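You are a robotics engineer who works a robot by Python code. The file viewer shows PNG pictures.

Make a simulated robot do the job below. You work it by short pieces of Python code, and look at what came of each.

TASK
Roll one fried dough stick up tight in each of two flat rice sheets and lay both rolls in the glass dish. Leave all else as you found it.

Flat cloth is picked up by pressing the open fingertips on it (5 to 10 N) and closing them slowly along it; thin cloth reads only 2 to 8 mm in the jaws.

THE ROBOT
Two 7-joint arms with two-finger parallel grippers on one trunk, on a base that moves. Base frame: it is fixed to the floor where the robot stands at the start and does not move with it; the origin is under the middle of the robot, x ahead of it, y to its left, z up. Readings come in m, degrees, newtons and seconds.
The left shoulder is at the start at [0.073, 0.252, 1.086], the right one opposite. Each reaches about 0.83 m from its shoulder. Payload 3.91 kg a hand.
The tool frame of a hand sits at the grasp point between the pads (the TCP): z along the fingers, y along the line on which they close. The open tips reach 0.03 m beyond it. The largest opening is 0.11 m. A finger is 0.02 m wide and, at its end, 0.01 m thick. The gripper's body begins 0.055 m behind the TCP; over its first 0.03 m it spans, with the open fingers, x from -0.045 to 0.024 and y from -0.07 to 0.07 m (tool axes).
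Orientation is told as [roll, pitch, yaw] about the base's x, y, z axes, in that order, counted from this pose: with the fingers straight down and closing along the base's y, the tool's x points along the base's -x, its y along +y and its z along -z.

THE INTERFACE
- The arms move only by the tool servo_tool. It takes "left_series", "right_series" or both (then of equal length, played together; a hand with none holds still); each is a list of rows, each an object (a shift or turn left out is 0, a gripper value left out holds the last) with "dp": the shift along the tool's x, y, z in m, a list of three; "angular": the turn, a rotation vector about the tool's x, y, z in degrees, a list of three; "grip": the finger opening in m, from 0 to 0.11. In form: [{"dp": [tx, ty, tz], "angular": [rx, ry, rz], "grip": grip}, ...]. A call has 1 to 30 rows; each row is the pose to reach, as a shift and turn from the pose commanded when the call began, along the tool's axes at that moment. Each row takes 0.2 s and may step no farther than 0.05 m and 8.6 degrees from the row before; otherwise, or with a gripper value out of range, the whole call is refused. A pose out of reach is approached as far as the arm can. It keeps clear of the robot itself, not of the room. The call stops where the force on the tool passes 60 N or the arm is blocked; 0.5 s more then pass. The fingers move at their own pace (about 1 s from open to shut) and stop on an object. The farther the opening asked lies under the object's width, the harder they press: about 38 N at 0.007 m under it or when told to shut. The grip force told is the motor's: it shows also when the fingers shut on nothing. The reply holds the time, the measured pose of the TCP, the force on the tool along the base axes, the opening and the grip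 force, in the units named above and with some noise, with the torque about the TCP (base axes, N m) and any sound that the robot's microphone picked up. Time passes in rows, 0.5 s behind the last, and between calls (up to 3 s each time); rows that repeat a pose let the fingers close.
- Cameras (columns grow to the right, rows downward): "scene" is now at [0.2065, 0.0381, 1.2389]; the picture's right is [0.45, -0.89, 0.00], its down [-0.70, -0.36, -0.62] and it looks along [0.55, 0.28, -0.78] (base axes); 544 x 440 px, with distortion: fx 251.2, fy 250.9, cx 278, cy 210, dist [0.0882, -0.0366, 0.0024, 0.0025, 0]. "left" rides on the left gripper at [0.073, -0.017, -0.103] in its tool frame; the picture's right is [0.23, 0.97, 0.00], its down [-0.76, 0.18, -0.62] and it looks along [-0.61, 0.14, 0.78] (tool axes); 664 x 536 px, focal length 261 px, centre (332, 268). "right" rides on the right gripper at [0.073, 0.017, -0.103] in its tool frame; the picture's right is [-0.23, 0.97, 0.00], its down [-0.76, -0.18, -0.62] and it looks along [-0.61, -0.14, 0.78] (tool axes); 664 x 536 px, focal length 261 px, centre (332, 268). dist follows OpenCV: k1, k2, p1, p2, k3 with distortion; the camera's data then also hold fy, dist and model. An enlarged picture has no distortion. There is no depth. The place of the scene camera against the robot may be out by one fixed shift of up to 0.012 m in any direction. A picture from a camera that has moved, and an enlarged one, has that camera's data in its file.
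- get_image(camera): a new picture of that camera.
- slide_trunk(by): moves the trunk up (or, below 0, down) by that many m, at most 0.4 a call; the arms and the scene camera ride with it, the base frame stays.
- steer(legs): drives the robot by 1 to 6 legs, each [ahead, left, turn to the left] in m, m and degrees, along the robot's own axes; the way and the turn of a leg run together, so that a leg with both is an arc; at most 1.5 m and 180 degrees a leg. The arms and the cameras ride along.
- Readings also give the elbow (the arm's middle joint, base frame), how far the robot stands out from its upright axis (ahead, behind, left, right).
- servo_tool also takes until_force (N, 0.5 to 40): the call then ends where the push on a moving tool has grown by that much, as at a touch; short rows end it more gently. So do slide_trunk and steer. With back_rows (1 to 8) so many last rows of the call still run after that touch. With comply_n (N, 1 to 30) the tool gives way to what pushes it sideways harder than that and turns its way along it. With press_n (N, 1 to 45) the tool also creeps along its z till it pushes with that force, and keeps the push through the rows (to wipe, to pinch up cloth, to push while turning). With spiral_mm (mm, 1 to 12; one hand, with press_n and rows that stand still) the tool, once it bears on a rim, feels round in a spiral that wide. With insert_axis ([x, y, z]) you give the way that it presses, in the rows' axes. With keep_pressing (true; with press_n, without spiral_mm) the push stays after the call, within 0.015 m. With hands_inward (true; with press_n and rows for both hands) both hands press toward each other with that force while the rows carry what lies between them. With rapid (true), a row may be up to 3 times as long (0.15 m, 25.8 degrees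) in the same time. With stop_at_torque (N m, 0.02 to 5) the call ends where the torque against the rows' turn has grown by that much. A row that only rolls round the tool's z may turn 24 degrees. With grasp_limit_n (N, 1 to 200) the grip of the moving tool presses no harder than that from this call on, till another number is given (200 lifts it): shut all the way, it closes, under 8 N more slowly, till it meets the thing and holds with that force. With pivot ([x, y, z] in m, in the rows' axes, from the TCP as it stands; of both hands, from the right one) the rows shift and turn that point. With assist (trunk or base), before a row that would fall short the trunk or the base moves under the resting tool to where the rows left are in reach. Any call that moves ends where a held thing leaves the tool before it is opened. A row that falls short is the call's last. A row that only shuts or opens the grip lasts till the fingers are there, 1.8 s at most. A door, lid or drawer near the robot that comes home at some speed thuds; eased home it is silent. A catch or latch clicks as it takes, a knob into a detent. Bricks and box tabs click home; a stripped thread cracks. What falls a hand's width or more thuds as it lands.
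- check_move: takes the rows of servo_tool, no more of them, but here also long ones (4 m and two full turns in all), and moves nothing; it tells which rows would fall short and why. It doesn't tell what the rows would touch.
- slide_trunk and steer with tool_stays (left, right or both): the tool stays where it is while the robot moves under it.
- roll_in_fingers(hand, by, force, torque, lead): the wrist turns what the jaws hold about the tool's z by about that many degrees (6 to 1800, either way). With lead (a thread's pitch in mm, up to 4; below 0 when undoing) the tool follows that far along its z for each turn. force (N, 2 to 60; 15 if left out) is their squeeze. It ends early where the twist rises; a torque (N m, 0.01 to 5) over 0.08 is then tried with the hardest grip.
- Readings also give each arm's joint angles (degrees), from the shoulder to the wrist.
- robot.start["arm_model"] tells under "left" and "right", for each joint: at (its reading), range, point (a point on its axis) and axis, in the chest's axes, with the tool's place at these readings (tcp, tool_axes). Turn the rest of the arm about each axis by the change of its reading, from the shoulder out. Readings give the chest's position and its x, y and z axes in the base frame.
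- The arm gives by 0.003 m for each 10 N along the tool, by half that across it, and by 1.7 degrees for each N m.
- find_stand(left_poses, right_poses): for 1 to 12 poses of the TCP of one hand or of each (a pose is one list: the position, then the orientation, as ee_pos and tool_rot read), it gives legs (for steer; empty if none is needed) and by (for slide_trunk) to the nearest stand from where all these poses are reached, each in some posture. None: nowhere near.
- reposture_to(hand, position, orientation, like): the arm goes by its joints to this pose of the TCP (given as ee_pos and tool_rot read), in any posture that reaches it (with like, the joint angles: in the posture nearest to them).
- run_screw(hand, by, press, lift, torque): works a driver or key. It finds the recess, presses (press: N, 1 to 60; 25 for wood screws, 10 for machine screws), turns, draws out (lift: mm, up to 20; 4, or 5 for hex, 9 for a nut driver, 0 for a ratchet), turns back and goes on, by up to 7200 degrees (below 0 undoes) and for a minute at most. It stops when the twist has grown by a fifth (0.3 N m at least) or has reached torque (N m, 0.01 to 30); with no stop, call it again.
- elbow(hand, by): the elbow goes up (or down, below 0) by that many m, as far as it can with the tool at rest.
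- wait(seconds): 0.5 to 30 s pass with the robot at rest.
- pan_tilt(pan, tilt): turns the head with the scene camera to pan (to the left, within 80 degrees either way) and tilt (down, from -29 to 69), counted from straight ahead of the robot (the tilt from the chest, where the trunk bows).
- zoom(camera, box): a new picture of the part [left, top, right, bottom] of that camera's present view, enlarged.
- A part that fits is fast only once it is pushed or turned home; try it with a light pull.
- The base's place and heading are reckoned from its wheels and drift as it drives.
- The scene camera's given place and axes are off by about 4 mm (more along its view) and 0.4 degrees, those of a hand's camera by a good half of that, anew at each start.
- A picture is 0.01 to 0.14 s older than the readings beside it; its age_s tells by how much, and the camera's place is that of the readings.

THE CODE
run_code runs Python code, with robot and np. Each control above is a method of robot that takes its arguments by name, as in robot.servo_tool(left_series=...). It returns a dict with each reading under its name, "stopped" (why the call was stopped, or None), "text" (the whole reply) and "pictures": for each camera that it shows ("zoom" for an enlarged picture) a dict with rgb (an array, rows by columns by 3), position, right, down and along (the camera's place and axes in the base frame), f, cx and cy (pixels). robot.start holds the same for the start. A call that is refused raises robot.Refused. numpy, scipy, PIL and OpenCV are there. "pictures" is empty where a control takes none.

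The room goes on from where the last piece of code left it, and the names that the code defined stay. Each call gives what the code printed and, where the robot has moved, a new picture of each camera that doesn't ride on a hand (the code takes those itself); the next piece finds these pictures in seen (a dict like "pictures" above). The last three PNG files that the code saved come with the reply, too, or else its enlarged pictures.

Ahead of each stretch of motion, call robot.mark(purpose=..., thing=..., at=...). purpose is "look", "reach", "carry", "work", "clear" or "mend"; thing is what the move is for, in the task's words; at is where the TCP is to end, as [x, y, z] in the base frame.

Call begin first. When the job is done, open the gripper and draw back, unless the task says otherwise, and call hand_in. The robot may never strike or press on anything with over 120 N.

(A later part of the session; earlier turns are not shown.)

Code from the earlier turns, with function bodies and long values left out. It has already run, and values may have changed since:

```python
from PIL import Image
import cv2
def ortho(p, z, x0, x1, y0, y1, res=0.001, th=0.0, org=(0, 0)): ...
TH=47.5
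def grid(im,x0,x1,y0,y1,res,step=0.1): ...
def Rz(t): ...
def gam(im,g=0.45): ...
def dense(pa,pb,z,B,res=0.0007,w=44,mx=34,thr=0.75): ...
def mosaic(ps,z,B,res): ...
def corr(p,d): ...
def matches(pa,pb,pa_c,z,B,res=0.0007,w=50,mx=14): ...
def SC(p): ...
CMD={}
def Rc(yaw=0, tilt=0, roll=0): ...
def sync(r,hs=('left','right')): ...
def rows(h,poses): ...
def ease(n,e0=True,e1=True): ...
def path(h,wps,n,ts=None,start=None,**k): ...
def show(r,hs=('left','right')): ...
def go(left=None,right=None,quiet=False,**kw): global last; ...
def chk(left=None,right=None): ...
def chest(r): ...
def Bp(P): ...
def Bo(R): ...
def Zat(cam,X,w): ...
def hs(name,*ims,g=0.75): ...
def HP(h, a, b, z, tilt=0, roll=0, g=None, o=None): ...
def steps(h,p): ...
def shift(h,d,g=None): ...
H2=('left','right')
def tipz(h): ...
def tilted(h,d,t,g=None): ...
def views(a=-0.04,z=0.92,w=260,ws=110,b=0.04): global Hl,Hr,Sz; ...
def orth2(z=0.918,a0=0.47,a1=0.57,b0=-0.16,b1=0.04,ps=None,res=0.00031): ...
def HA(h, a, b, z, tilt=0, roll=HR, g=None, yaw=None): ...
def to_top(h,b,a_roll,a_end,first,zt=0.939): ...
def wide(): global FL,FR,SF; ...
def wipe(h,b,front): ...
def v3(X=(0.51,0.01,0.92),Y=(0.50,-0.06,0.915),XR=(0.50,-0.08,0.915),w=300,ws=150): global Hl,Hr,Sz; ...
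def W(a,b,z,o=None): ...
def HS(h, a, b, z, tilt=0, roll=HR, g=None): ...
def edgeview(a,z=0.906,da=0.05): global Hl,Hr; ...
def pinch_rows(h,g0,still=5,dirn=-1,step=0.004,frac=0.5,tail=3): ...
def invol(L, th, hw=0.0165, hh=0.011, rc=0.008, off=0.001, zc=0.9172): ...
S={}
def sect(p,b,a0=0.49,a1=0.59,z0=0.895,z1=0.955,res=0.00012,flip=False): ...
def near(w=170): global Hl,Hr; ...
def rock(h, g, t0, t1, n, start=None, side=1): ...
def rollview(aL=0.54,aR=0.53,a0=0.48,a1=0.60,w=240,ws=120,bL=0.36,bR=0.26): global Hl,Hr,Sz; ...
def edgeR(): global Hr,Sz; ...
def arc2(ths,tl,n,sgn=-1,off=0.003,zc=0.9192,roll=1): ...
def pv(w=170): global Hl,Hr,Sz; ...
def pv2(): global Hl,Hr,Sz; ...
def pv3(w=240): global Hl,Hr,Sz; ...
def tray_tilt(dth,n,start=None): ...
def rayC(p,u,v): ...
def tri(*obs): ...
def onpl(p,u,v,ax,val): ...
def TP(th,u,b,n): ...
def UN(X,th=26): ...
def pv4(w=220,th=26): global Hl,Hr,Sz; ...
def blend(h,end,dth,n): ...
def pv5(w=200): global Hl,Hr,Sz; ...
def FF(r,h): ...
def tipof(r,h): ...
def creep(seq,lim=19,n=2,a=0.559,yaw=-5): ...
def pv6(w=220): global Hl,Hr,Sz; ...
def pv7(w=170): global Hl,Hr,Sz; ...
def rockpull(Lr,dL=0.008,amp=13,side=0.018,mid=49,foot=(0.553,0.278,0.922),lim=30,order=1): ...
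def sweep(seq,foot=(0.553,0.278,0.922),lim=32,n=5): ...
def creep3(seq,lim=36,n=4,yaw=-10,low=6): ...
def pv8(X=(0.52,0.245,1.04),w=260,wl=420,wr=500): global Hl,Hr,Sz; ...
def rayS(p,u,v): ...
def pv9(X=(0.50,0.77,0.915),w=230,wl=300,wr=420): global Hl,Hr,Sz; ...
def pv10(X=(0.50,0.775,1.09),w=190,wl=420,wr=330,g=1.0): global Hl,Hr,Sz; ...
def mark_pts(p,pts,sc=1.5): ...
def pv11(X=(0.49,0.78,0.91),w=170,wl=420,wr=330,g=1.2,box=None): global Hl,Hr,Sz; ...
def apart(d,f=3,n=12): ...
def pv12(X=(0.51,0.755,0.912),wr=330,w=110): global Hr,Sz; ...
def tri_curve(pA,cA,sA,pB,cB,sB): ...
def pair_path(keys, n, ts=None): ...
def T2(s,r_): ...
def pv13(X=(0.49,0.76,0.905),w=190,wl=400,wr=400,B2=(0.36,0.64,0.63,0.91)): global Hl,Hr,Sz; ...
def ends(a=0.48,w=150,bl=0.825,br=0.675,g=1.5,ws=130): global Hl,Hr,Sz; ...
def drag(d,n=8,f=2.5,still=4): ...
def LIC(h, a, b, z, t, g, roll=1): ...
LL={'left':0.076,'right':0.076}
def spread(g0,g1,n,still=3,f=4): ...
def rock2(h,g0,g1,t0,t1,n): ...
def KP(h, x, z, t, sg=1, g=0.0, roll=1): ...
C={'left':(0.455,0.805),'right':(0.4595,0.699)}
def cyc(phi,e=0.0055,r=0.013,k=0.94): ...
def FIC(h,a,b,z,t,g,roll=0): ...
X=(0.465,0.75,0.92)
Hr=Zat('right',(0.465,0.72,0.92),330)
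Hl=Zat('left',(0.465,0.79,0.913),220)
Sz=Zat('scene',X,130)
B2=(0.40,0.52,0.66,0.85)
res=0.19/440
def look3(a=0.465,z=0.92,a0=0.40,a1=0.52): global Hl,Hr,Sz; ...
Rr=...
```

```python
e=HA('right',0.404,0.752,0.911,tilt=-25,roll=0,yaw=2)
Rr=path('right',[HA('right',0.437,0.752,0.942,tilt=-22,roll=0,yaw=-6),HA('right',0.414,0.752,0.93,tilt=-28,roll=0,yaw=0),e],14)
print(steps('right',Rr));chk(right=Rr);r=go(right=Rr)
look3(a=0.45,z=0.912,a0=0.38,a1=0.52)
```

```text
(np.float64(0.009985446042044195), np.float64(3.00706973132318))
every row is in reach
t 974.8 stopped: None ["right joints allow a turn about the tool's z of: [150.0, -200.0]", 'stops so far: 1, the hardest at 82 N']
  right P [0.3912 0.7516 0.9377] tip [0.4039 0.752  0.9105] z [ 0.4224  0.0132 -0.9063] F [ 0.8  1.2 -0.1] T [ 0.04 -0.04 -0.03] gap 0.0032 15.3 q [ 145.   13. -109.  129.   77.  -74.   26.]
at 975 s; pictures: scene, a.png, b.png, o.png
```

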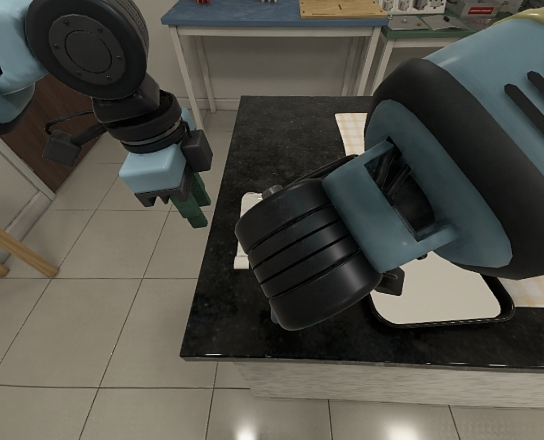

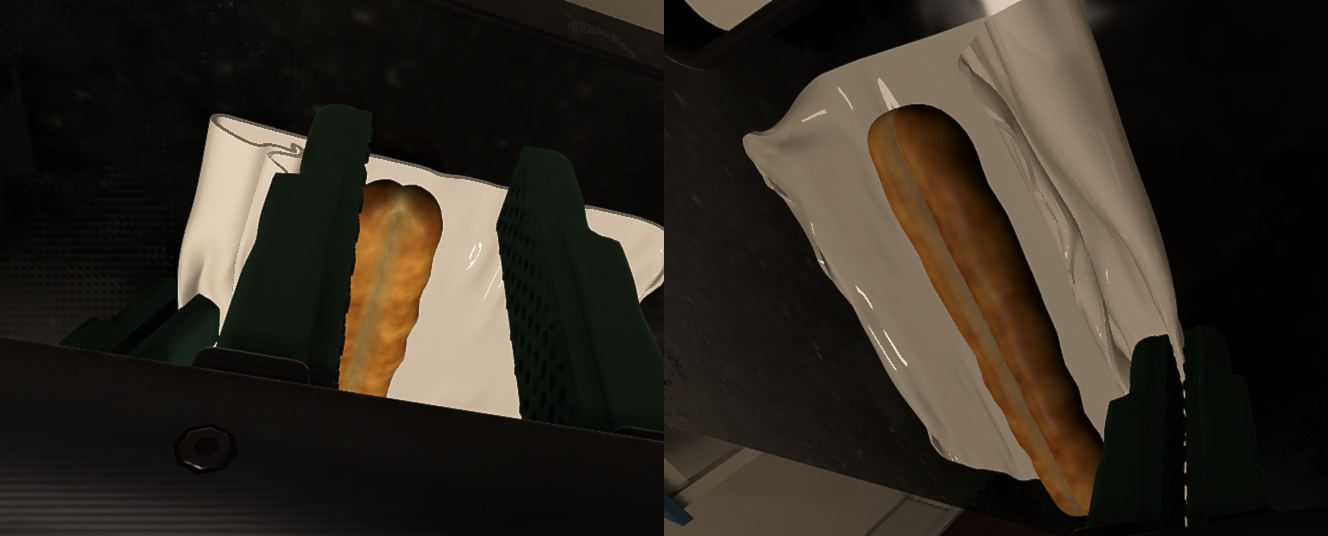

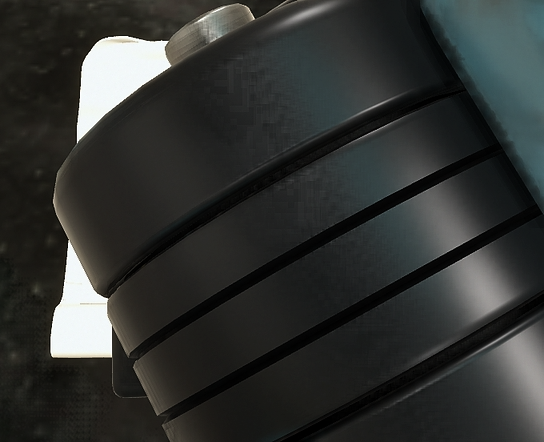

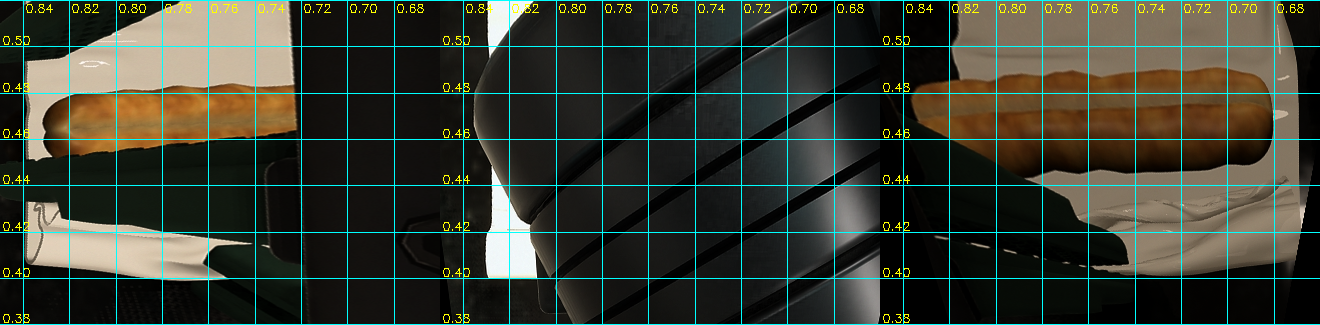

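```python
robot.mark(purpose='reach',thing='fried dough stick',at=Bp((0.466,0.755,0.965)))
P,R,_=CMD['right'];y=R[:,1]*np.sign(R[0,1]);p1=(P+0.003*y+np.array([0,0,0.001]),R,0.012)
Rr=[(P+0.002*y,R,0.009),p1]+path('right',[(p1[0]-0.022*R[:,2],R,0.014),HA('right',0.43,0.754,0.945,tilt=-12,roll=0,yaw=3,g=0.03),HA('right',0.466,0.755,0.935,tilt=0,roll=0,yaw=3.3,g=0.044)],14,start=p1)
print(steps('right',Rr));chk(right=Rr);r=go(right=Rr)
Hr=Zat('right',(0.49,0.73,0.91),480);Hl=Zat('left',(0.49,0.79,0.913),340);Sz=Zat('scene',(0.49,0.75,0.91),160)
hs('a.png',Hl,Hr,g=1.5)
B2=(0.39,0.59,0.655,0.85);res=0.195/440
Image.fromarray(np.hstack([grid(gam(ortho(p,0.906,*B2,res,TH),1.5),*B2,res,0.02) for p in (Hl,Sz,Hr)])).save('o.png')
```

```text
(np.float64(0.011975060967834869), np.float64(3.908020518869923))
every row is in reach
t 978.2 stopped: None ["right joints allow a turn about the tool's z of: [210.0, -160.0]", 'stops so far: 1, the hardest at 82 N']
  right P [0.4653 0.7544 0.9637] tip [0.4652 0.7546 0.9337] z [-0.0021  0.0051 -1.    ] F [0.  0.1 0.9] T [-0.03  0.02  0.02] gap 0.0433 0.0 q [ 138.   16. -103.  100.  107.  -79.  -14.]
at 978 s; pictures: scene, a.png, o.png
```

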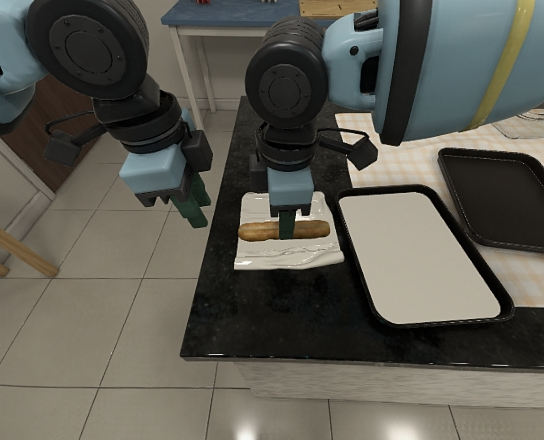

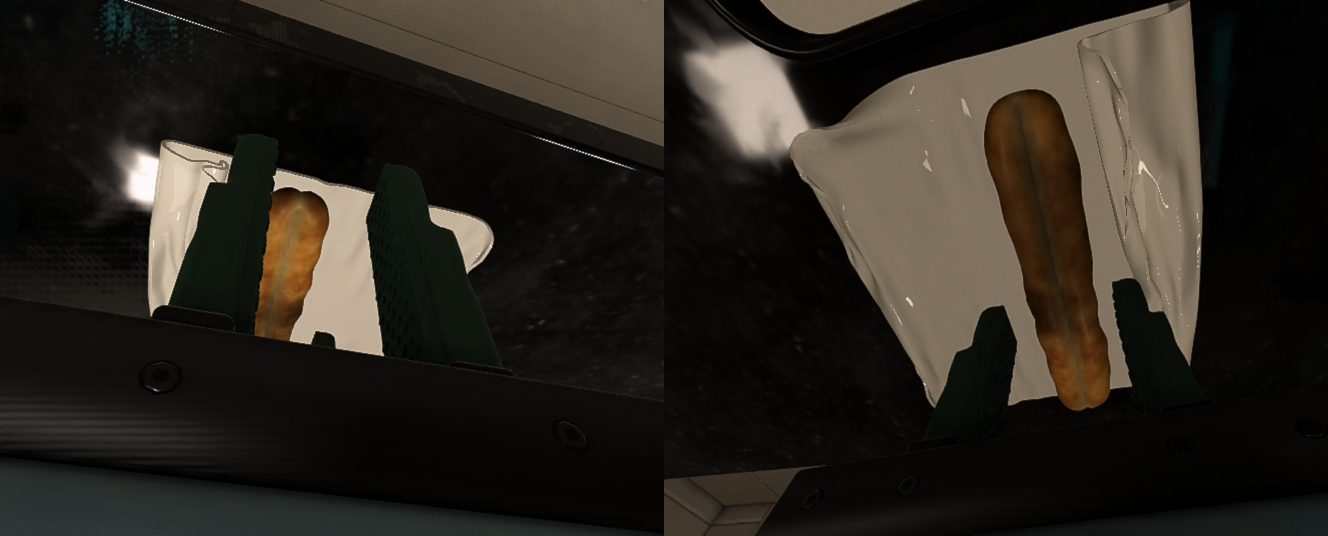

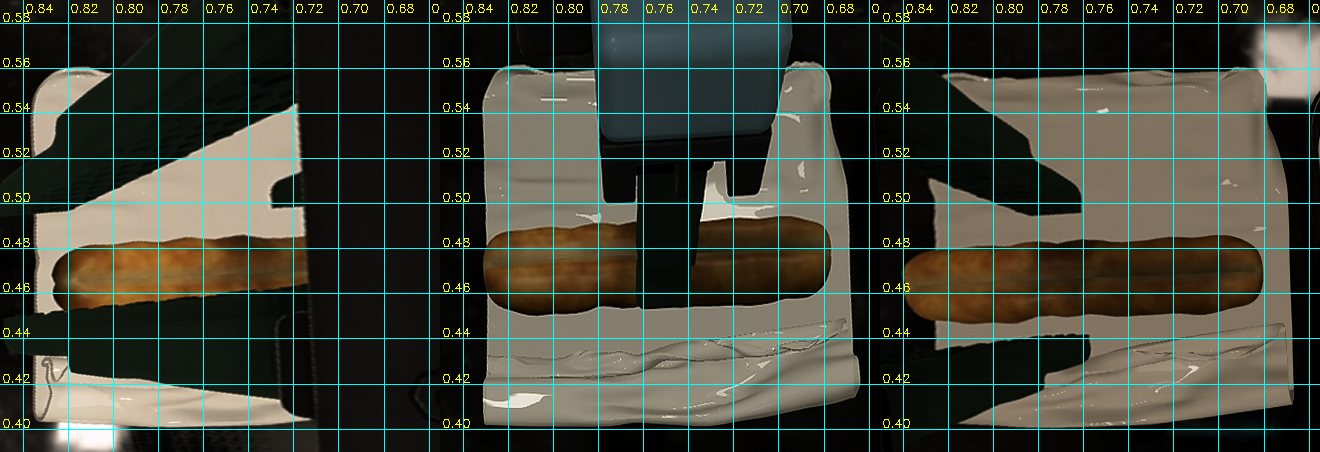

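```python
e=HA('right',0.4665,0.755,0.9095,tilt=0,roll=0,yaw=3.0,g=0.043)
r=go(right=path('right',[e],5),quiet=True)
r=go(right=[(e[0],e[1],0.0)]*2,grasp_limit_n=5)
robot.mark(purpose='carry',thing='fried dough stick',at=Bp((0.487,0.755,0.94)))
r=go(right=path('right',[HA('right',0.470,0.755,0.917,tilt=0,roll=0,yaw=2.6),HA('right',0.484,0.755,0.917,tilt=0,roll=0,yaw=1.5),HA('right',0.4875,0.755,0.910,tilt=0,roll=0,yaw=1.2)],8))
YAW=1.2
robot.mark(purpose='reach',thing='rice sheet',at=Bp((0.55,0.755,0.955)))
P,R,_=CMD['right'];r1=(P,R,0.044)
Rr=[(P,R,0.037),r1,r1]+path('right',[HA('right',0.488,0.753,0.936,tilt=0,roll=0,g=0.044),HA('right',0.525,0.72,0.942,tilt=2,roll=1,g=0.034),HA('right',0.5515,0.701,0.926,tilt=3.3,roll=1,g=0.026)],14,start=r1)
L=[CMD['left']]*4+path('left',[HA('left',0.53,0.845,0.95,tilt=2,roll=5,g=0.028),HA('left',0.549,0.811,0.926,tilt=3.3,roll=1,g=0.026)],13)
print(steps('left',L),steps('right',Rr));chk(left=L,right=Rr);r=go(left=L,right=Rr,grasp_limit_n=15)
Hr=Zat('right',(0.51,0.70,0.91),400);Hl=Zat('left',(0.51,0.81,0.91),400);Sz=Zat('scene',(0.49,0.75,0.91),160)
hs('a.png',Hl,Hr,g=1.5)
Image.fromarray(np.hstack([grid(gam(ortho(p,0.905,*B2,res,TH),1.5),*B2,res,0.02) for p in (Hl,Sz,Hr)])).save('o.png')
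```

```text
t 980.7 stopped: None ["right joints allow a turn about the tool's z of: [210.0, -160.0]", 'stops so far: 1, the hardest at 82 N']
  right P [0.4664 0.7557 0.9395] tip [0.4662 0.7557 0.9095] z [-0.0051 -0.002  -1.    ] F [0.2 0.4 0.2] T [-0.04 -0.02  0.  ] gap 0.033 2.7 q [ 137.   15. -106.  100.  105.  -77.  -13.]
t 982.7 stopped: None ["right joints allow a turn about the tool's z of: [210.0, -160.0]", 'stops so far: 1, the hardest at 82 N']
  right P [0.488  0.7565 0.9386] tip [0.4881 0.7564 0.9086] z [ 0.0036 -0.0051 -1.    ] F [ 1.4  0.3 -0.7] T [0.   0.   0.02] gap 0.0296 4.4 q [ 136.   14. -105.   95.  105.  -78.  -14.]
(np.float64(0.01451653153941202), np.float64(1.1241590071004022)) (np.float64(0.014005612482397923), np.float64(0.6489715660536954))
every row is in reach
t 987.1 stopped: None ["left joints allow a turn about the tool's z of: [140.0, -220.0]", "right joints allow a turn about the tool's z of: [150.0, -140.0]", 'stops so far: 1, the hardest at 82 N']
  left P [0.5522 0.812  0.9522] tip [0.5504 0.8116 0.9223] z [-0.059  -0.0134 -0.9982] F [ 0.2 -0.1 -0.1] T [ 0.    0.   -0.02] gap 0.026 0.1 q [ 131.   13. -101.   78.  106.  -85.  -26.]
  right P [0.5527 0.7009 0.9561] tip [0.5507 0.7014 0.9262] z [-0.0649  0.0161 -0.9978] F [ 0.5  0.8 -0.1] T [0.   0.   0.02] gap 0.0276 0.1 q [ 133.   18. -105.   81.  108.  -83.  -31.]
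at 987 s; pictures: scene, a.png, o.png
```

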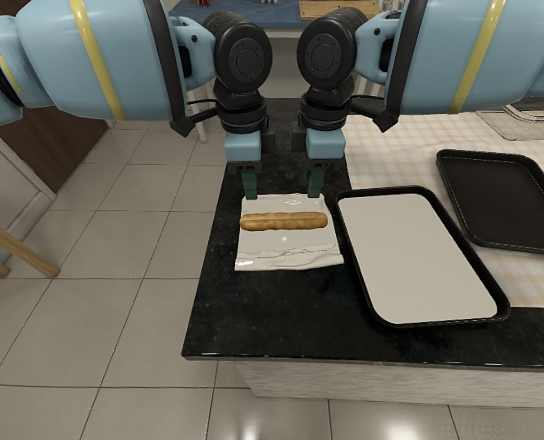

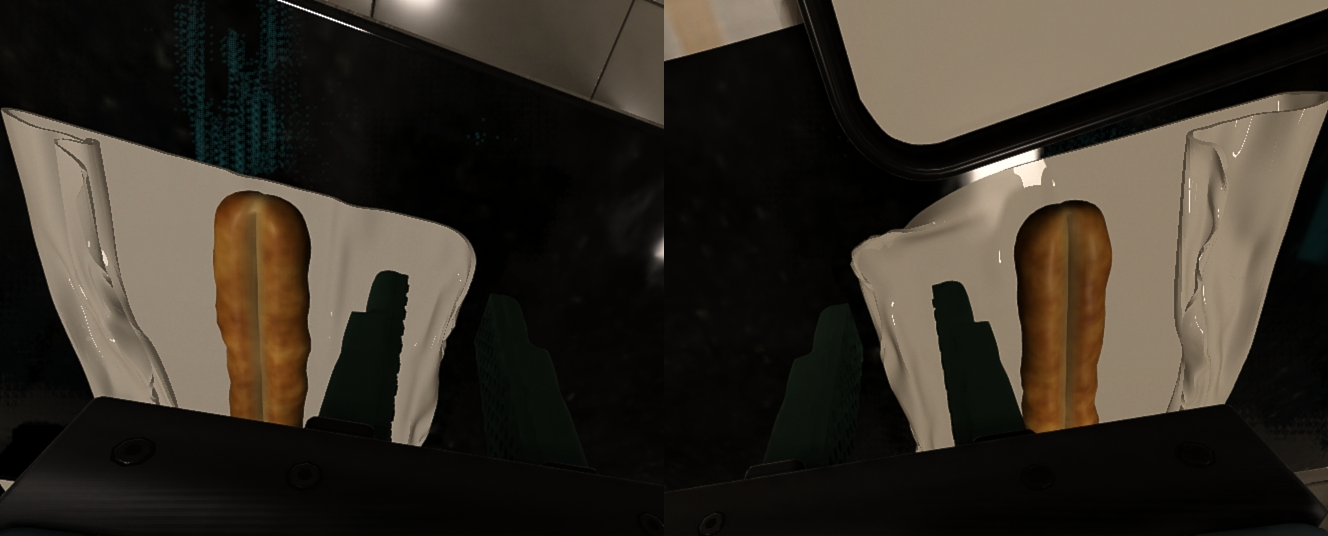

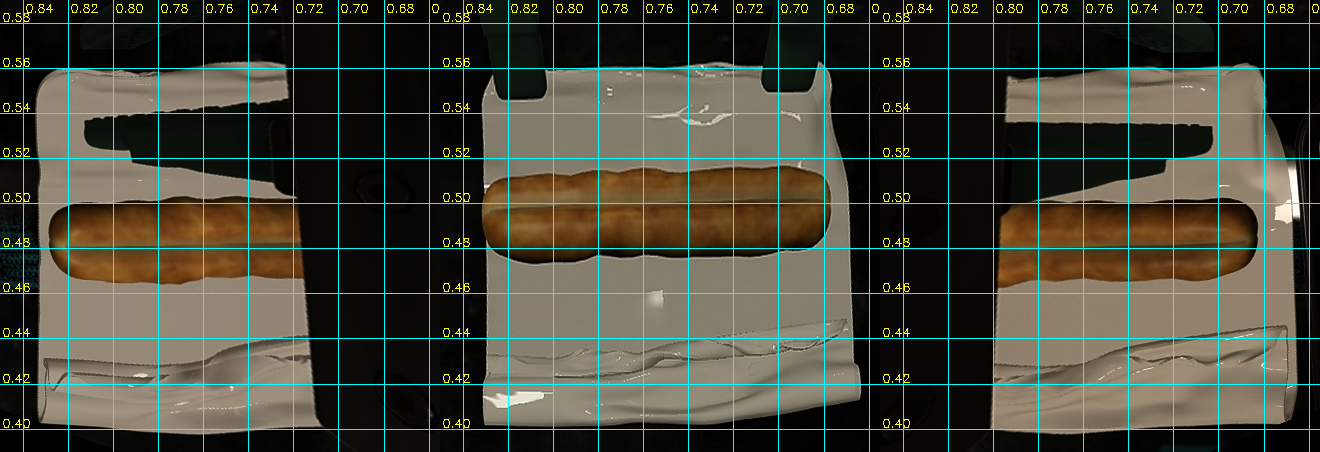

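```python
L=path('left',[HA('left',0.5515,0.810,0.9035,tilt=3.5,roll=0.5,g=0.021)],6)
Rr=path('right',[HA('right',0.553,0.701,0.9025,tilt=3.5,roll=0.5,g=0.021)],6)
chk(left=L,right=Rr);r=go(left=L,right=Rr,until_force=5)
Hl=Zat('left',(0.555,0.81,0.905),200);Hr=Zat('right',(0.555,0.70,0.905),200);hs('a.png',Hl,Hr,g=1.2)
```

```text
every row is in reach
t 989.4 stopped: None ["left joints allow a turn about the tool's z of: [140.0, -220.0]", "right joints allow a turn about the tool's z of: [150.0, -140.0]", 'stops so far: 1, the hardest at 82 N']
  left P [0.555  0.8094 0.9317] tip [0.5529 0.8092 0.9018] z [-0.0697 -0.0048 -0.9976] F [-0.2 -0.1  2.8] T [ 0.03 -0.04 -0.02] gap 0.0214 0.1 q [ 128.   12. -102.   76.  105.  -84.  -27.]
  right P [0.5557 0.7011 0.9306] tip [0.5538 0.7013 0.9007] z [-0.0629  0.004  -0.998 ] F [-0.4 -0.1  3.3] T [-0.01  0.01  0.03] gap 0.0214 0.6 q [ 131.   18. -106.   81.  106.  -82.  -31.]
at 989 s; pictures: scene, a.png
```

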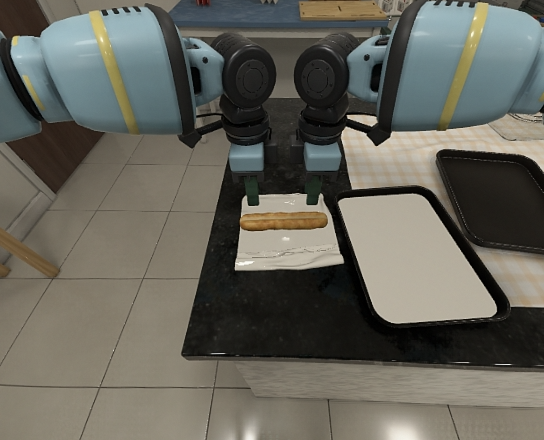

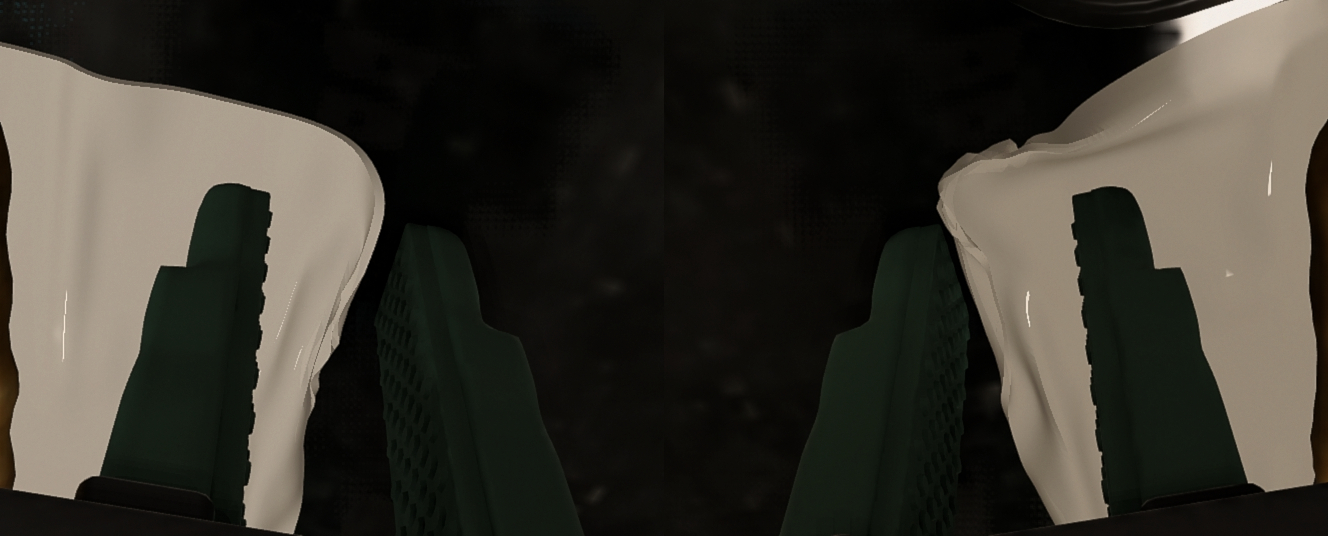

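```python
L=pinch_rows('left',0.021,still=3,dirn=-1,frac=0.4,step=0.0036);Rr=pinch_rows('right',0.021,still=3,dirn=-1,frac=0.4,step=0.0036)
r=go(left=L,right=Rr,press_n=5)
Hr=Zat('right',(0.52,0.70,0.91),300);Hl=Zat('left',(0.52,0.81,0.91),300);Sz=Zat('scene',(0.49,0.75,0.91),160)
hs('a.png',Hl,Hr,g=1.5)
Image.fromarray(np.hstack([grid(gam(ortho(p,0.913,*B2,res,TH),1.5),*B2,res,0.02) for p in (Hl,Sz,Hr)])).save('o.png')
```

```text
t 992.0 stopped: None ["left joints allow a turn about the tool's z of: [140.0, -220.0]", "right joints allow a turn about the tool's z of: [170.0, -140.0]", 'stops so far: 1, the hardest at 82 N']
  left P [0.5479 0.8099 0.9322] tip [0.5459 0.8097 0.9023] z [-0.0644 -0.0065 -0.9979] F [0.5 1.  5.6] T [0.02 0.02 0.02] gap 0.0033 16.8 q [ 128.   13. -102.   78.  104.  -84.  -25.]
  right P [0.5476 0.7021 0.9316] tip [0.5458 0.7023 0.9017] z [-0.0594  0.0059 -0.9982] F [1.5 0.1 5.6] T [-0.02 -0.01  0.  ] gap 0.0038 15.8 q [ 131.   18. -105.   83.  106.  -82.  -30.]
at 992 s; pictures: scene, a.png, o.png
```

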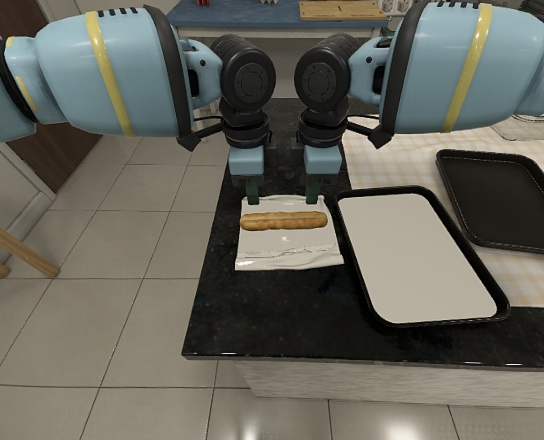

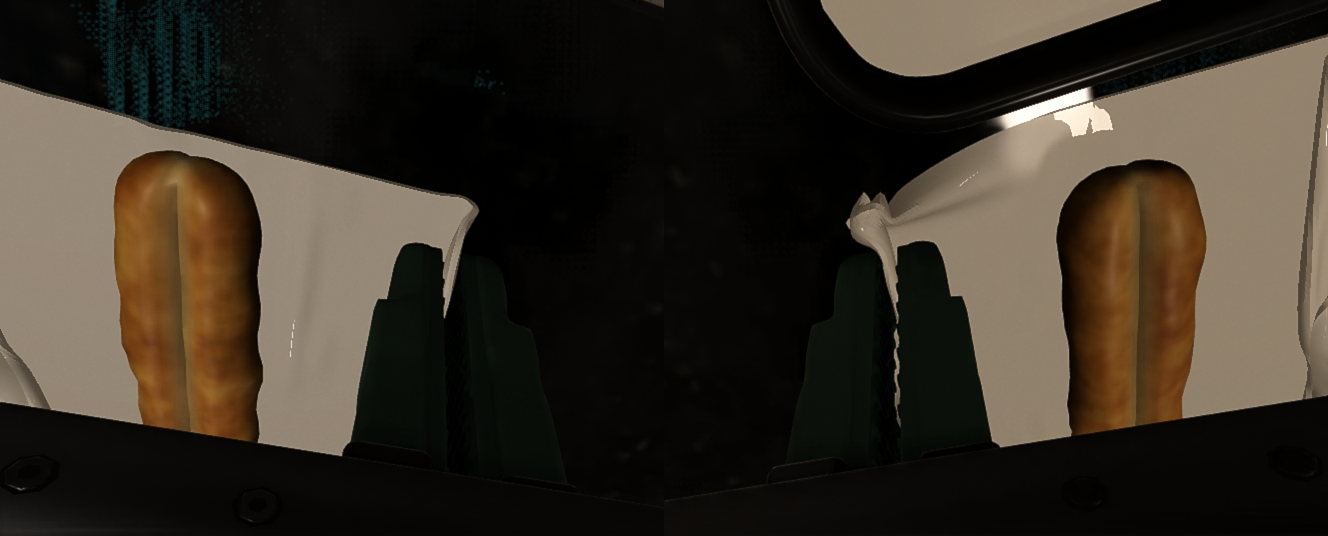

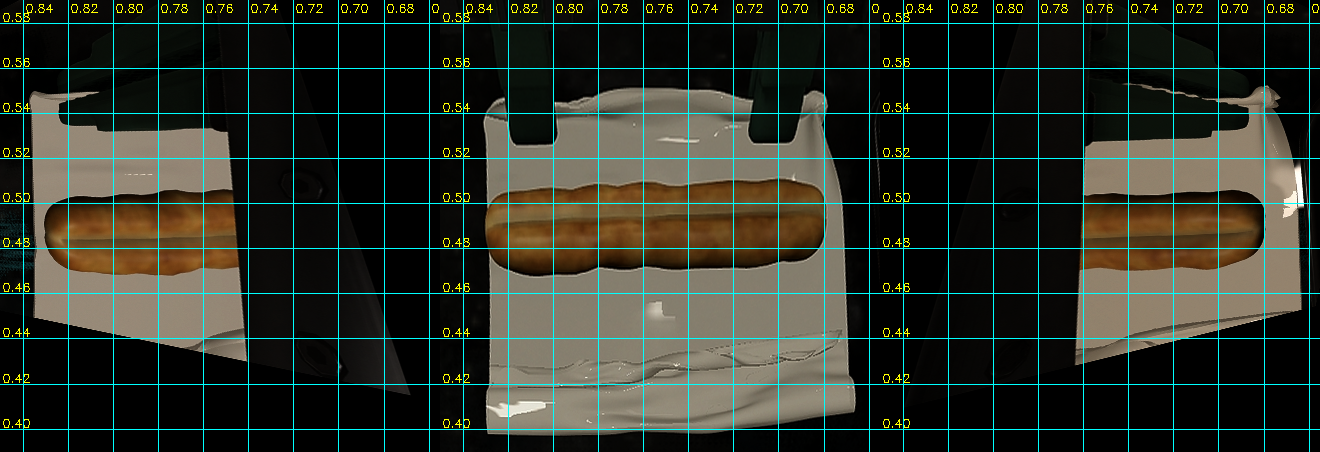

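```python
def arc3(ths,tl,n,sgn,off=0.001,zc=0.913,roll=1,extra=None):
    for h in H2:
        wp=[]
        for th,t in zip(ths,tl):
            uu,z=invol(LL[h]-0.0055,th,rc=0.011,off=off,zc=zc);X=np.array([C[h][0],C[h][1],z])+Rz(YAW)@np.array([sgn*uu,0,0])
            wp.append(HA(h,X[0],X[1],X[2],tilt=t,roll=roll))
        S[h]=path(h,wp,n);print(h,'end',np.round(X,4))
    print(steps('left',S['left']),steps('right',S['right']));chk(left=S['left'],right=S['right'])
C={'left':(0.4865,0.8135),'right':(0.489,0.7015)};LL={'left':0.058,'right':0.0565}
robot.mark(purpose='work',thing='rice sheet',at=Bp((0.46,0.757,0.955)))
arc3([15,40,70,100,130,158],[2,-3,-10,-19,-29,-38],16,sgn=1,zc=0.914)
r=go(left=S['left'],right=S['right'])
ends(a=0.485,w=220,ws=140,bl=0.828,br=0.68)
```

```text
left end [0.4785 0.8133 0.9324]
right end [0.4824 0.7014 0.9318]
(np.float64(0.01463500704564127), np.float64(3.776751112100744)) (np.float64(0.014002789368194662), np.float64(3.7417652372867876))
every row is in reach
t 995.5 stopped: None ["left joints allow a turn about the tool's z of: [210.0, -170.0]", "right joints allow a turn about the tool's z of: [180.0, -210.0]", 'stops so far: 1, the hardest at 82 N']
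  left P [0.4588 0.813  0.9518] tip [0.4772 0.8128 0.9281] z [ 0.613  -0.006  -0.7901] F [ 0.2 -0.2  0.9] T [-0.02 -0.03  0.  ] gap 0.0034 16.3 q [ 141.   17. -110.  126.   62.  -80.   25.]
  right P [0.4647 0.6989 0.9554] tip [0.4832 0.7    0.9318] z [ 0.6161  0.036  -0.7868] F [-1.7  0.8  7.4] T [-0.   -0.01 -0.02] gap 0.0038 16.2 q [ 142.   25. -113.  131.   59.  -76.   20.]
at 996 s; pictures: scene, a.png, o.png
```

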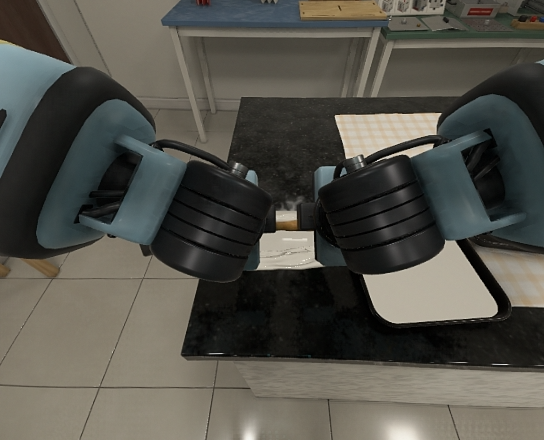

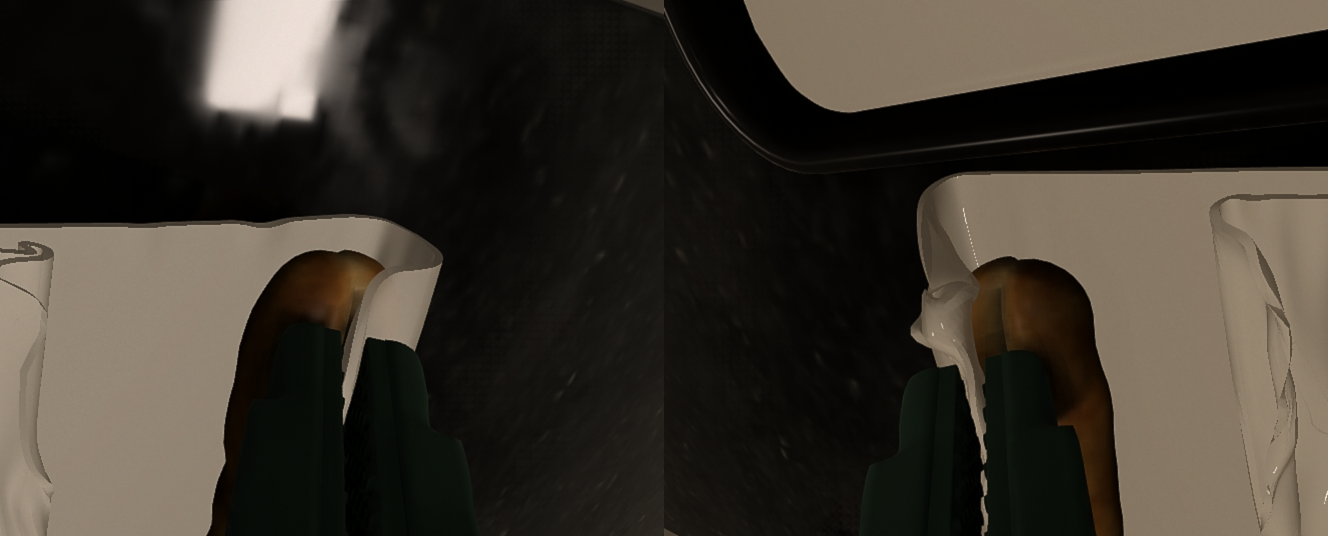

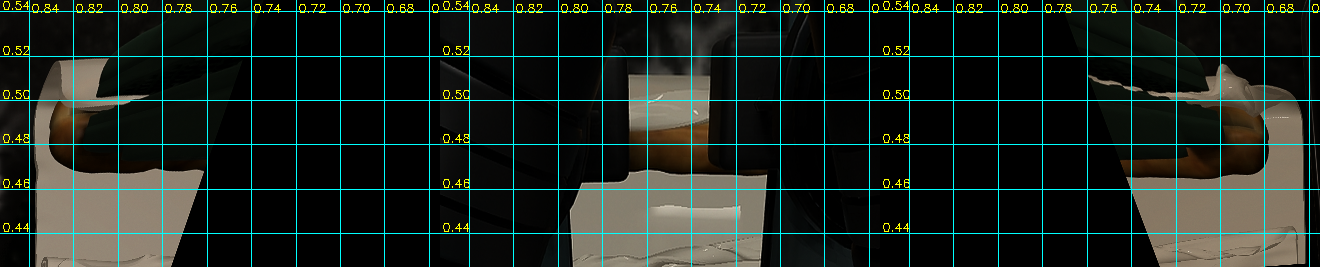

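```python
robot.mark(purpose='reach',thing='rice sheet',at=Bp((0.425,0.757,0.965)))
for h,b,a in (('left',0.812,0.423),('right',0.697,0.434)):
    P,R,_=CMD[h];y=R[:,1]*np.sign(R[0,1])
    p0=(P+np.array([-0.001,0,0.003]),R,0.0);p1=(p0[0]+0.003*y,R,0.0115)
    S[h]=[(p0[0],R,None),(p0[0]+0.002*y,R,0.009),p1,p1]+path(h,[(p1[0]-0.022*R[:,2],R,0.013),HA(h,a+0.012,b,0.947,tilt=-12,roll=1,g=0.022),HA(h,a,b,0.935,tilt=0,roll=1,g=0.026)],15,start=p1)
print(steps('left',S['left']),steps('right',S['right']));chk(left=S['left'],right=S['right'])
r=go(left=S['left'],right=S['right'])
ends(a=0.46,w=300,ws=140,bl=0.828,br=0.68)
```

```text
(np.float64(0.010153034578949276), np.float64(5.255954917170447)) (np.float64(0.010075435215437197), np.float64(5.255954917170441))
every row is in reach
t 999.7 stopped: None ["left joints allow a turn about the tool's z of: [170.0, -190.0]", "right joints allow a turn about the tool's z of: [200.0, -160.0]", 'stops so far: 1, the hardest at 82 N']
  left P [0.4213 0.8119 0.9619] tip [0.4213 0.8115 0.9319] z [ 0.002  -0.0139 -0.9999] F [0.8 0.2 0.2] T [-0.01  0.01 -0.02] gap 0.0251 0.0 q [ 135.   21. -100.  111.  102.  -80.   -1.]
  right P [0.434  0.6942 0.9621] tip [0.434  0.6948 0.9321] z [-0.0005  0.0192 -0.9998] F [ 0.2 -0.4  0.3] T [-0.01 -0.01 -0.01] gap 0.0254 0.0 q [ 138.   28. -104.  114.  104.  -78.   -9.]
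at 1000 s; pictures: scene, a.png, o.png
```

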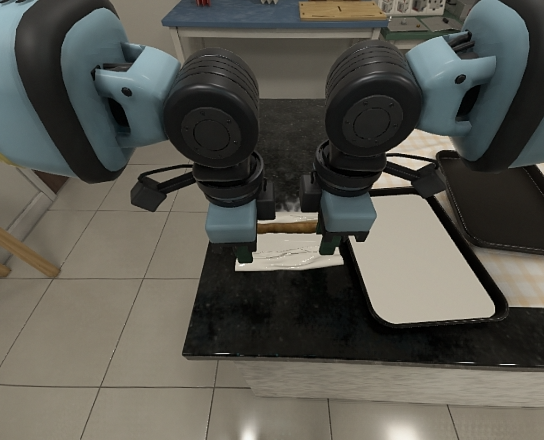

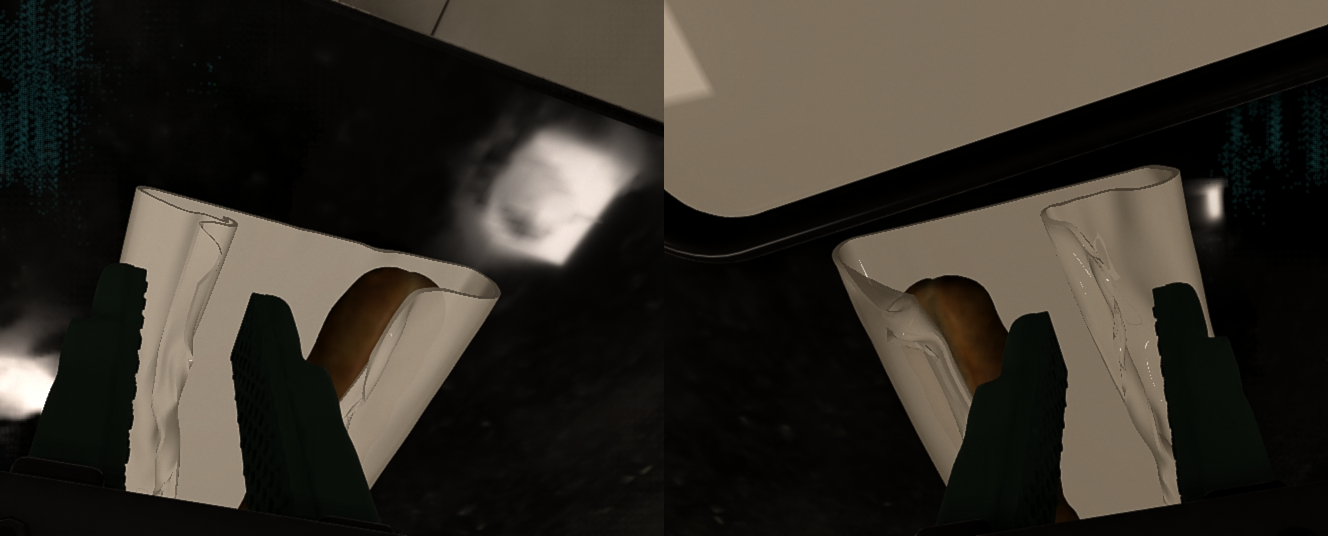

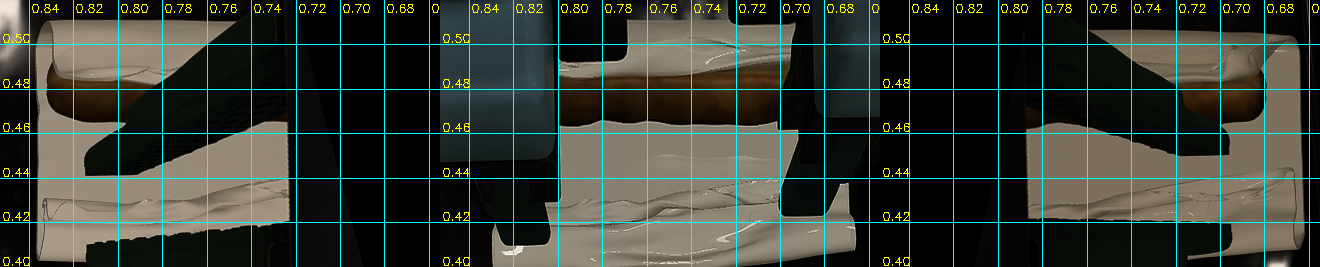

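```python
L=path('left',[HA('left',0.4245,0.811,0.906,tilt=2,roll=0.5,g=0.023)],7)
Rr=path('right',[HA('right',0.4365,0.698,0.906,tilt=2,roll=0.5,g=0.023,yaw=5)],7)
chk(left=L,right=Rr);r=go(left=L,right=Rr,until_force=3)
Hl=Zat('left',(0.425,0.815,0.908),200);Hr=Zat('right',(0.435,0.69,0.908),200);hs('a.png',Hl,Hr,g=1.2)
```

```text
every row is in reach
t 1001.9 stopped: None ["left joints allow a turn about the tool's z of: [170.0, -200.0]", "right joints allow a turn about the tool's z of: [210.0, -160.0]", 'stops so far: 1, the hardest at 82 N']
  left P [0.4245 0.8111 0.9336] tip [0.4234 0.8109 0.9036] z [-0.0348 -0.0041 -0.9994] F [ 0.2 -0.4  1. ] T [-0.05  0.04  0.03] gap 0.0232 0.1 q [ 131.   20. -101.  109.  101.  -79.   -2.]
  right P [0.4365 0.695  0.9329] tip [0.4353 0.6952 0.9029] z [-0.0394  0.0086 -0.9992] F [0.6 0.5 1. ] T [-0.02 -0.01  0.  ] gap 0.0232 0.1 q [ 135.   26. -106.  111.  103.  -77.  -14.]
at 1002 s; pictures: scene, a.png
```

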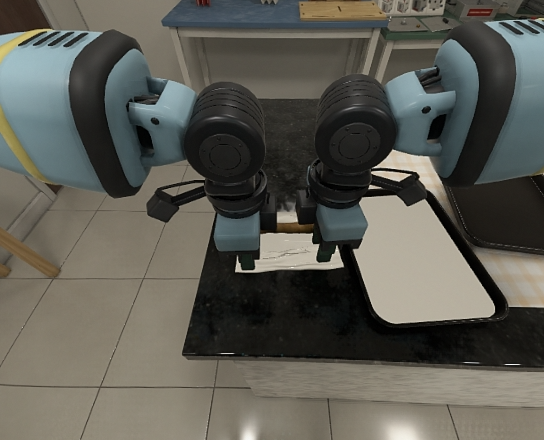

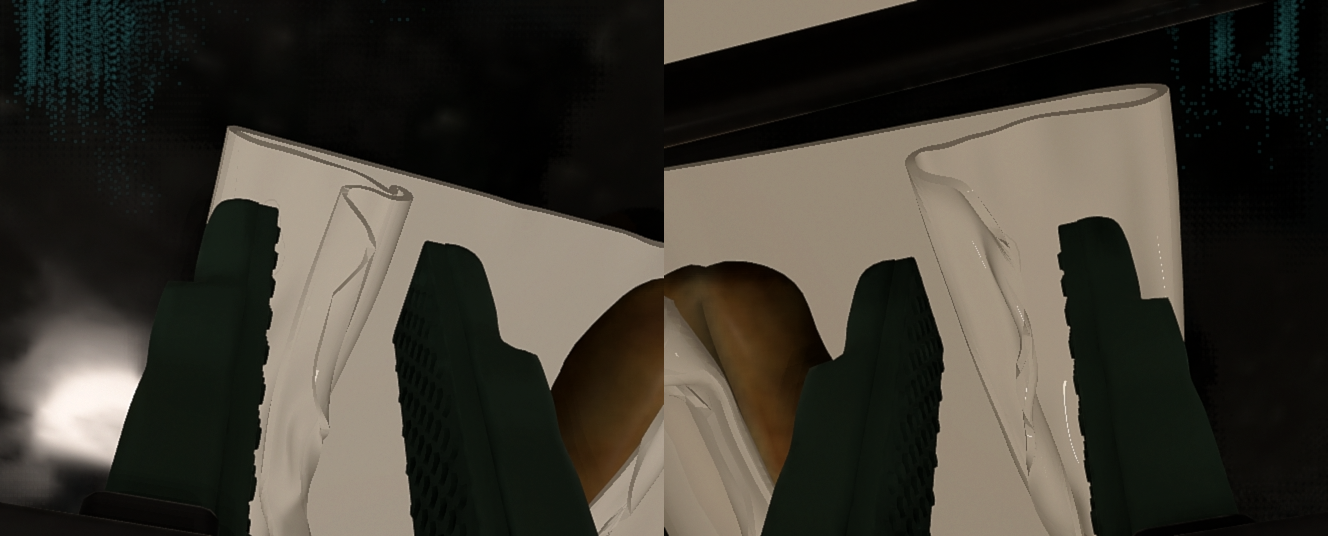

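```python
for h in H2:
    P,R,_=CMD[h];P=P+np.array([0,0,0.0015]);S[h]=[(P,R,g) for g in (0.023,0.017,0.011,0.005,0,0,0)]
r=go(left=S['left'],right=S['right'])
if min(r['left_finger_gap'],r['right_finger_gap'])>0.0015:
    C={'left':(0.4805,0.812),'right':(0.4825,0.697)};LL={'left':0.100,'right':0.102}
    robot.mark(purpose='work',thing='rice sheet',at=Bp((0.44,0.755,1.015)))
    for h in H2:
        P,R,_=CMD[h];tp=P+0.03*R[:,2]
        uu,z=invol(LL[h]-0.0055,70,rc=0.011,off=0.001,zc=0.914)
        S[h]=path(h,[HA(h,tp[0]-0.008,C[h][1],0.935,tilt=0,roll=1),HA(h,C[h][0]-uu,C[h][1],z,tilt=4,roll=1)],12)
    print(steps('left',S['left']));chk(left=S['left'],right=S['right']);r=go(left=S['left'],right=S['right'])
Hl=Zat('left',(0.46,0.82,0.93),420);Hr=Zat('right',(0.46,0.68,0.93),420);hs('a.png',Hl,Hr,g=1.2)
Sz=Zat('scene',(0.46,0.75,0.93),170);hs('b.png',Sz,g=1.2)
```

```text
t 1009.1 stopped: None ["left joints allow a turn about the tool's z of: [170.0, -200.0]", "right joints allow a turn about the tool's z of: [210.0, -160.0]", 'stops so far: 1, the hardest at 82 N']
  left P [0.4246 0.8118 0.9342] tip [0.4234 0.8117 0.9042] z [-0.0383 -0.0042 -0.9993] F [-0.4  0.1  0.4] T [ 0.01 -0.02  0.01] gap 0.0041 16.5 q [ 134.   20. -102.  109.  103.  -79.   -2.]
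  right P [0.4385 0.6968 0.9361] tip [0.4373 0.697  0.9061] z [-0.0376  0.0086 -0.9993] F [ 1.  -0.   1.1] T [-0.04 -0.01  0.01] gap 0.004 17.1 q [ 137.   26. -107.  111.  104.  -76.  -14.]
(np.float64(0.009754654599724842), np.float64(0.9435540241410658))
every row is in reach
t 1011.8 stopped: None ["left joints allow a turn about the tool's z of: [170.0, -200.0]", "right joints allow a turn about the tool's z of: [200.0, -160.0]", 'stops so far: 1, the hardest at 82 N']
  left P [0.4385 0.8119 1.0115] tip [0.4363 0.8115 0.9816] z [-0.0712 -0.0153 -0.9973] F [ 0.2 -0.5 -1.2] T [0.01 0.01 0.01] gap 0.0041 16.9 q [138.  20. -96. 103. 112. -86.  -8.]
  right P [0.4413 0.6938 1.0141] tip [0.4392 0.6944 0.9842] z [-0.0703  0.0191 -0.9973] F [0.7 0.9 0.3] T [0.   0.01 0.01] gap 0.0041 16.7 q [ 142.   27. -101.  107.  114.  -84.  -15.]
at 1012 s; pictures: scene, a.png, b.png
```

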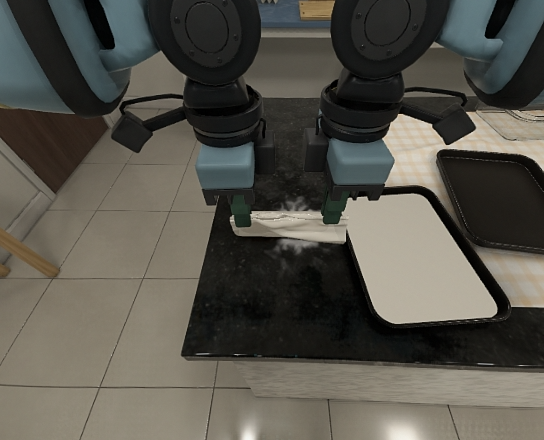

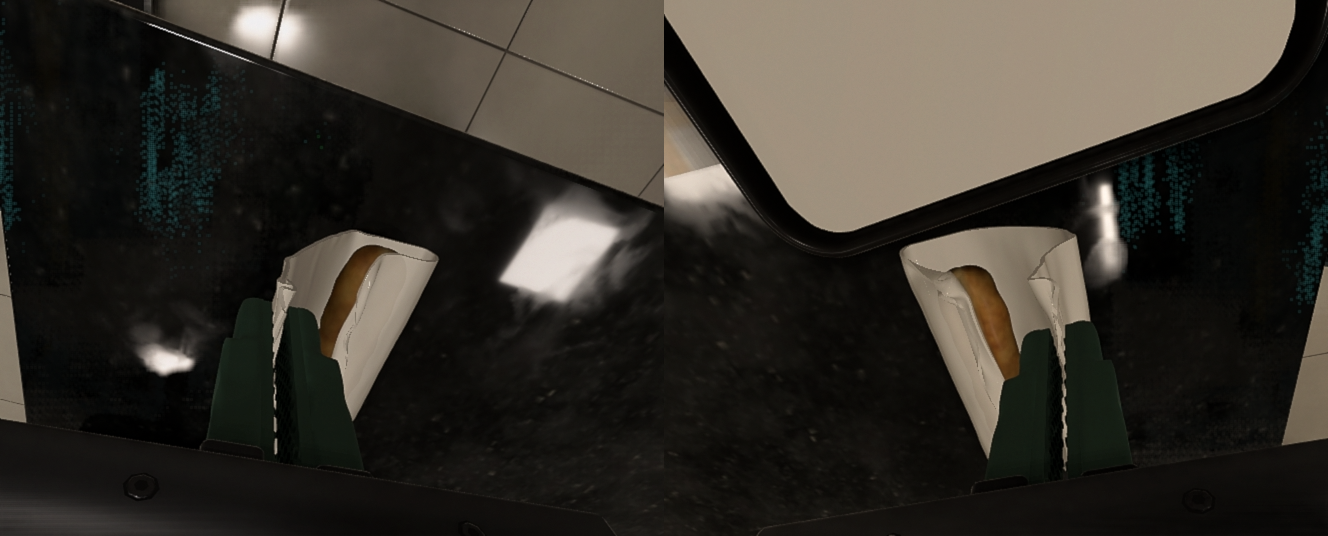

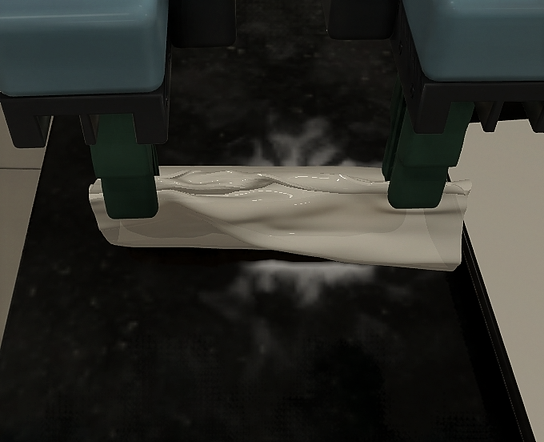

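```python
C={'left':(0.4805,0.813),'right':(0.4825,0.698)};LL={'left':0.103,'right':0.111}
robot.mark(purpose='work',thing='rice sheet',at=Bp((0.545,0.755,0.975)))
arc3([95,120,145,162],[10,18,26,30],14,sgn=-1,off=0.0015,zc=0.914)
r=go(left=S['left'],right=S['right'])
ends(a=0.495,w=280,ws=140,bl=0.828,br=0.68)
hs('b.png',cv2.resize(Sz['rgb'],None,fx=1.8,fy=1.8,interpolation=cv2.INTER_CUBIC),g=1.3)
```

```text
left end [0.5302 0.814  0.9451]
right end [0.5398 0.6992 0.9476]
(np.float64(0.012959804574790625), np.float64(2.9770263474538714)) (np.float64(0.014127551209305625), np.float64(3.059078314918707))
every row is in reach
t 1015.0 stopped: None ["left joints allow a turn about the tool's z of: [130.0, -220.0]", "right joints allow a turn about the tool's z of: [230.0, -130.0]", 'stops so far: 1, the hardest at 82 N']
  left P [0.5445 0.813  0.9678] tip [0.5294 0.8122 0.9418] z [-0.5009 -0.0272 -0.8651] F [ 0.4 -0.4  0.2] T [ 0.03 -0.06  0.  ] gap 0.004 16.6 q [ 124.    4.  -96.   50.  121. -108.  -39.]
  right P [0.5558 0.6972 0.9711] tip [0.5408 0.6972 0.9451] z [-0.5001  0.001  -0.866 ] F [-0.3 -0.1 -0.1] T [-0.03  0.02  0.02] gap 0.0031 15.5 q [ 127.    7. -102.   50.  124. -108.  -46.]
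at 1015 s; pictures: scene, a.png, o.png, b.png
```

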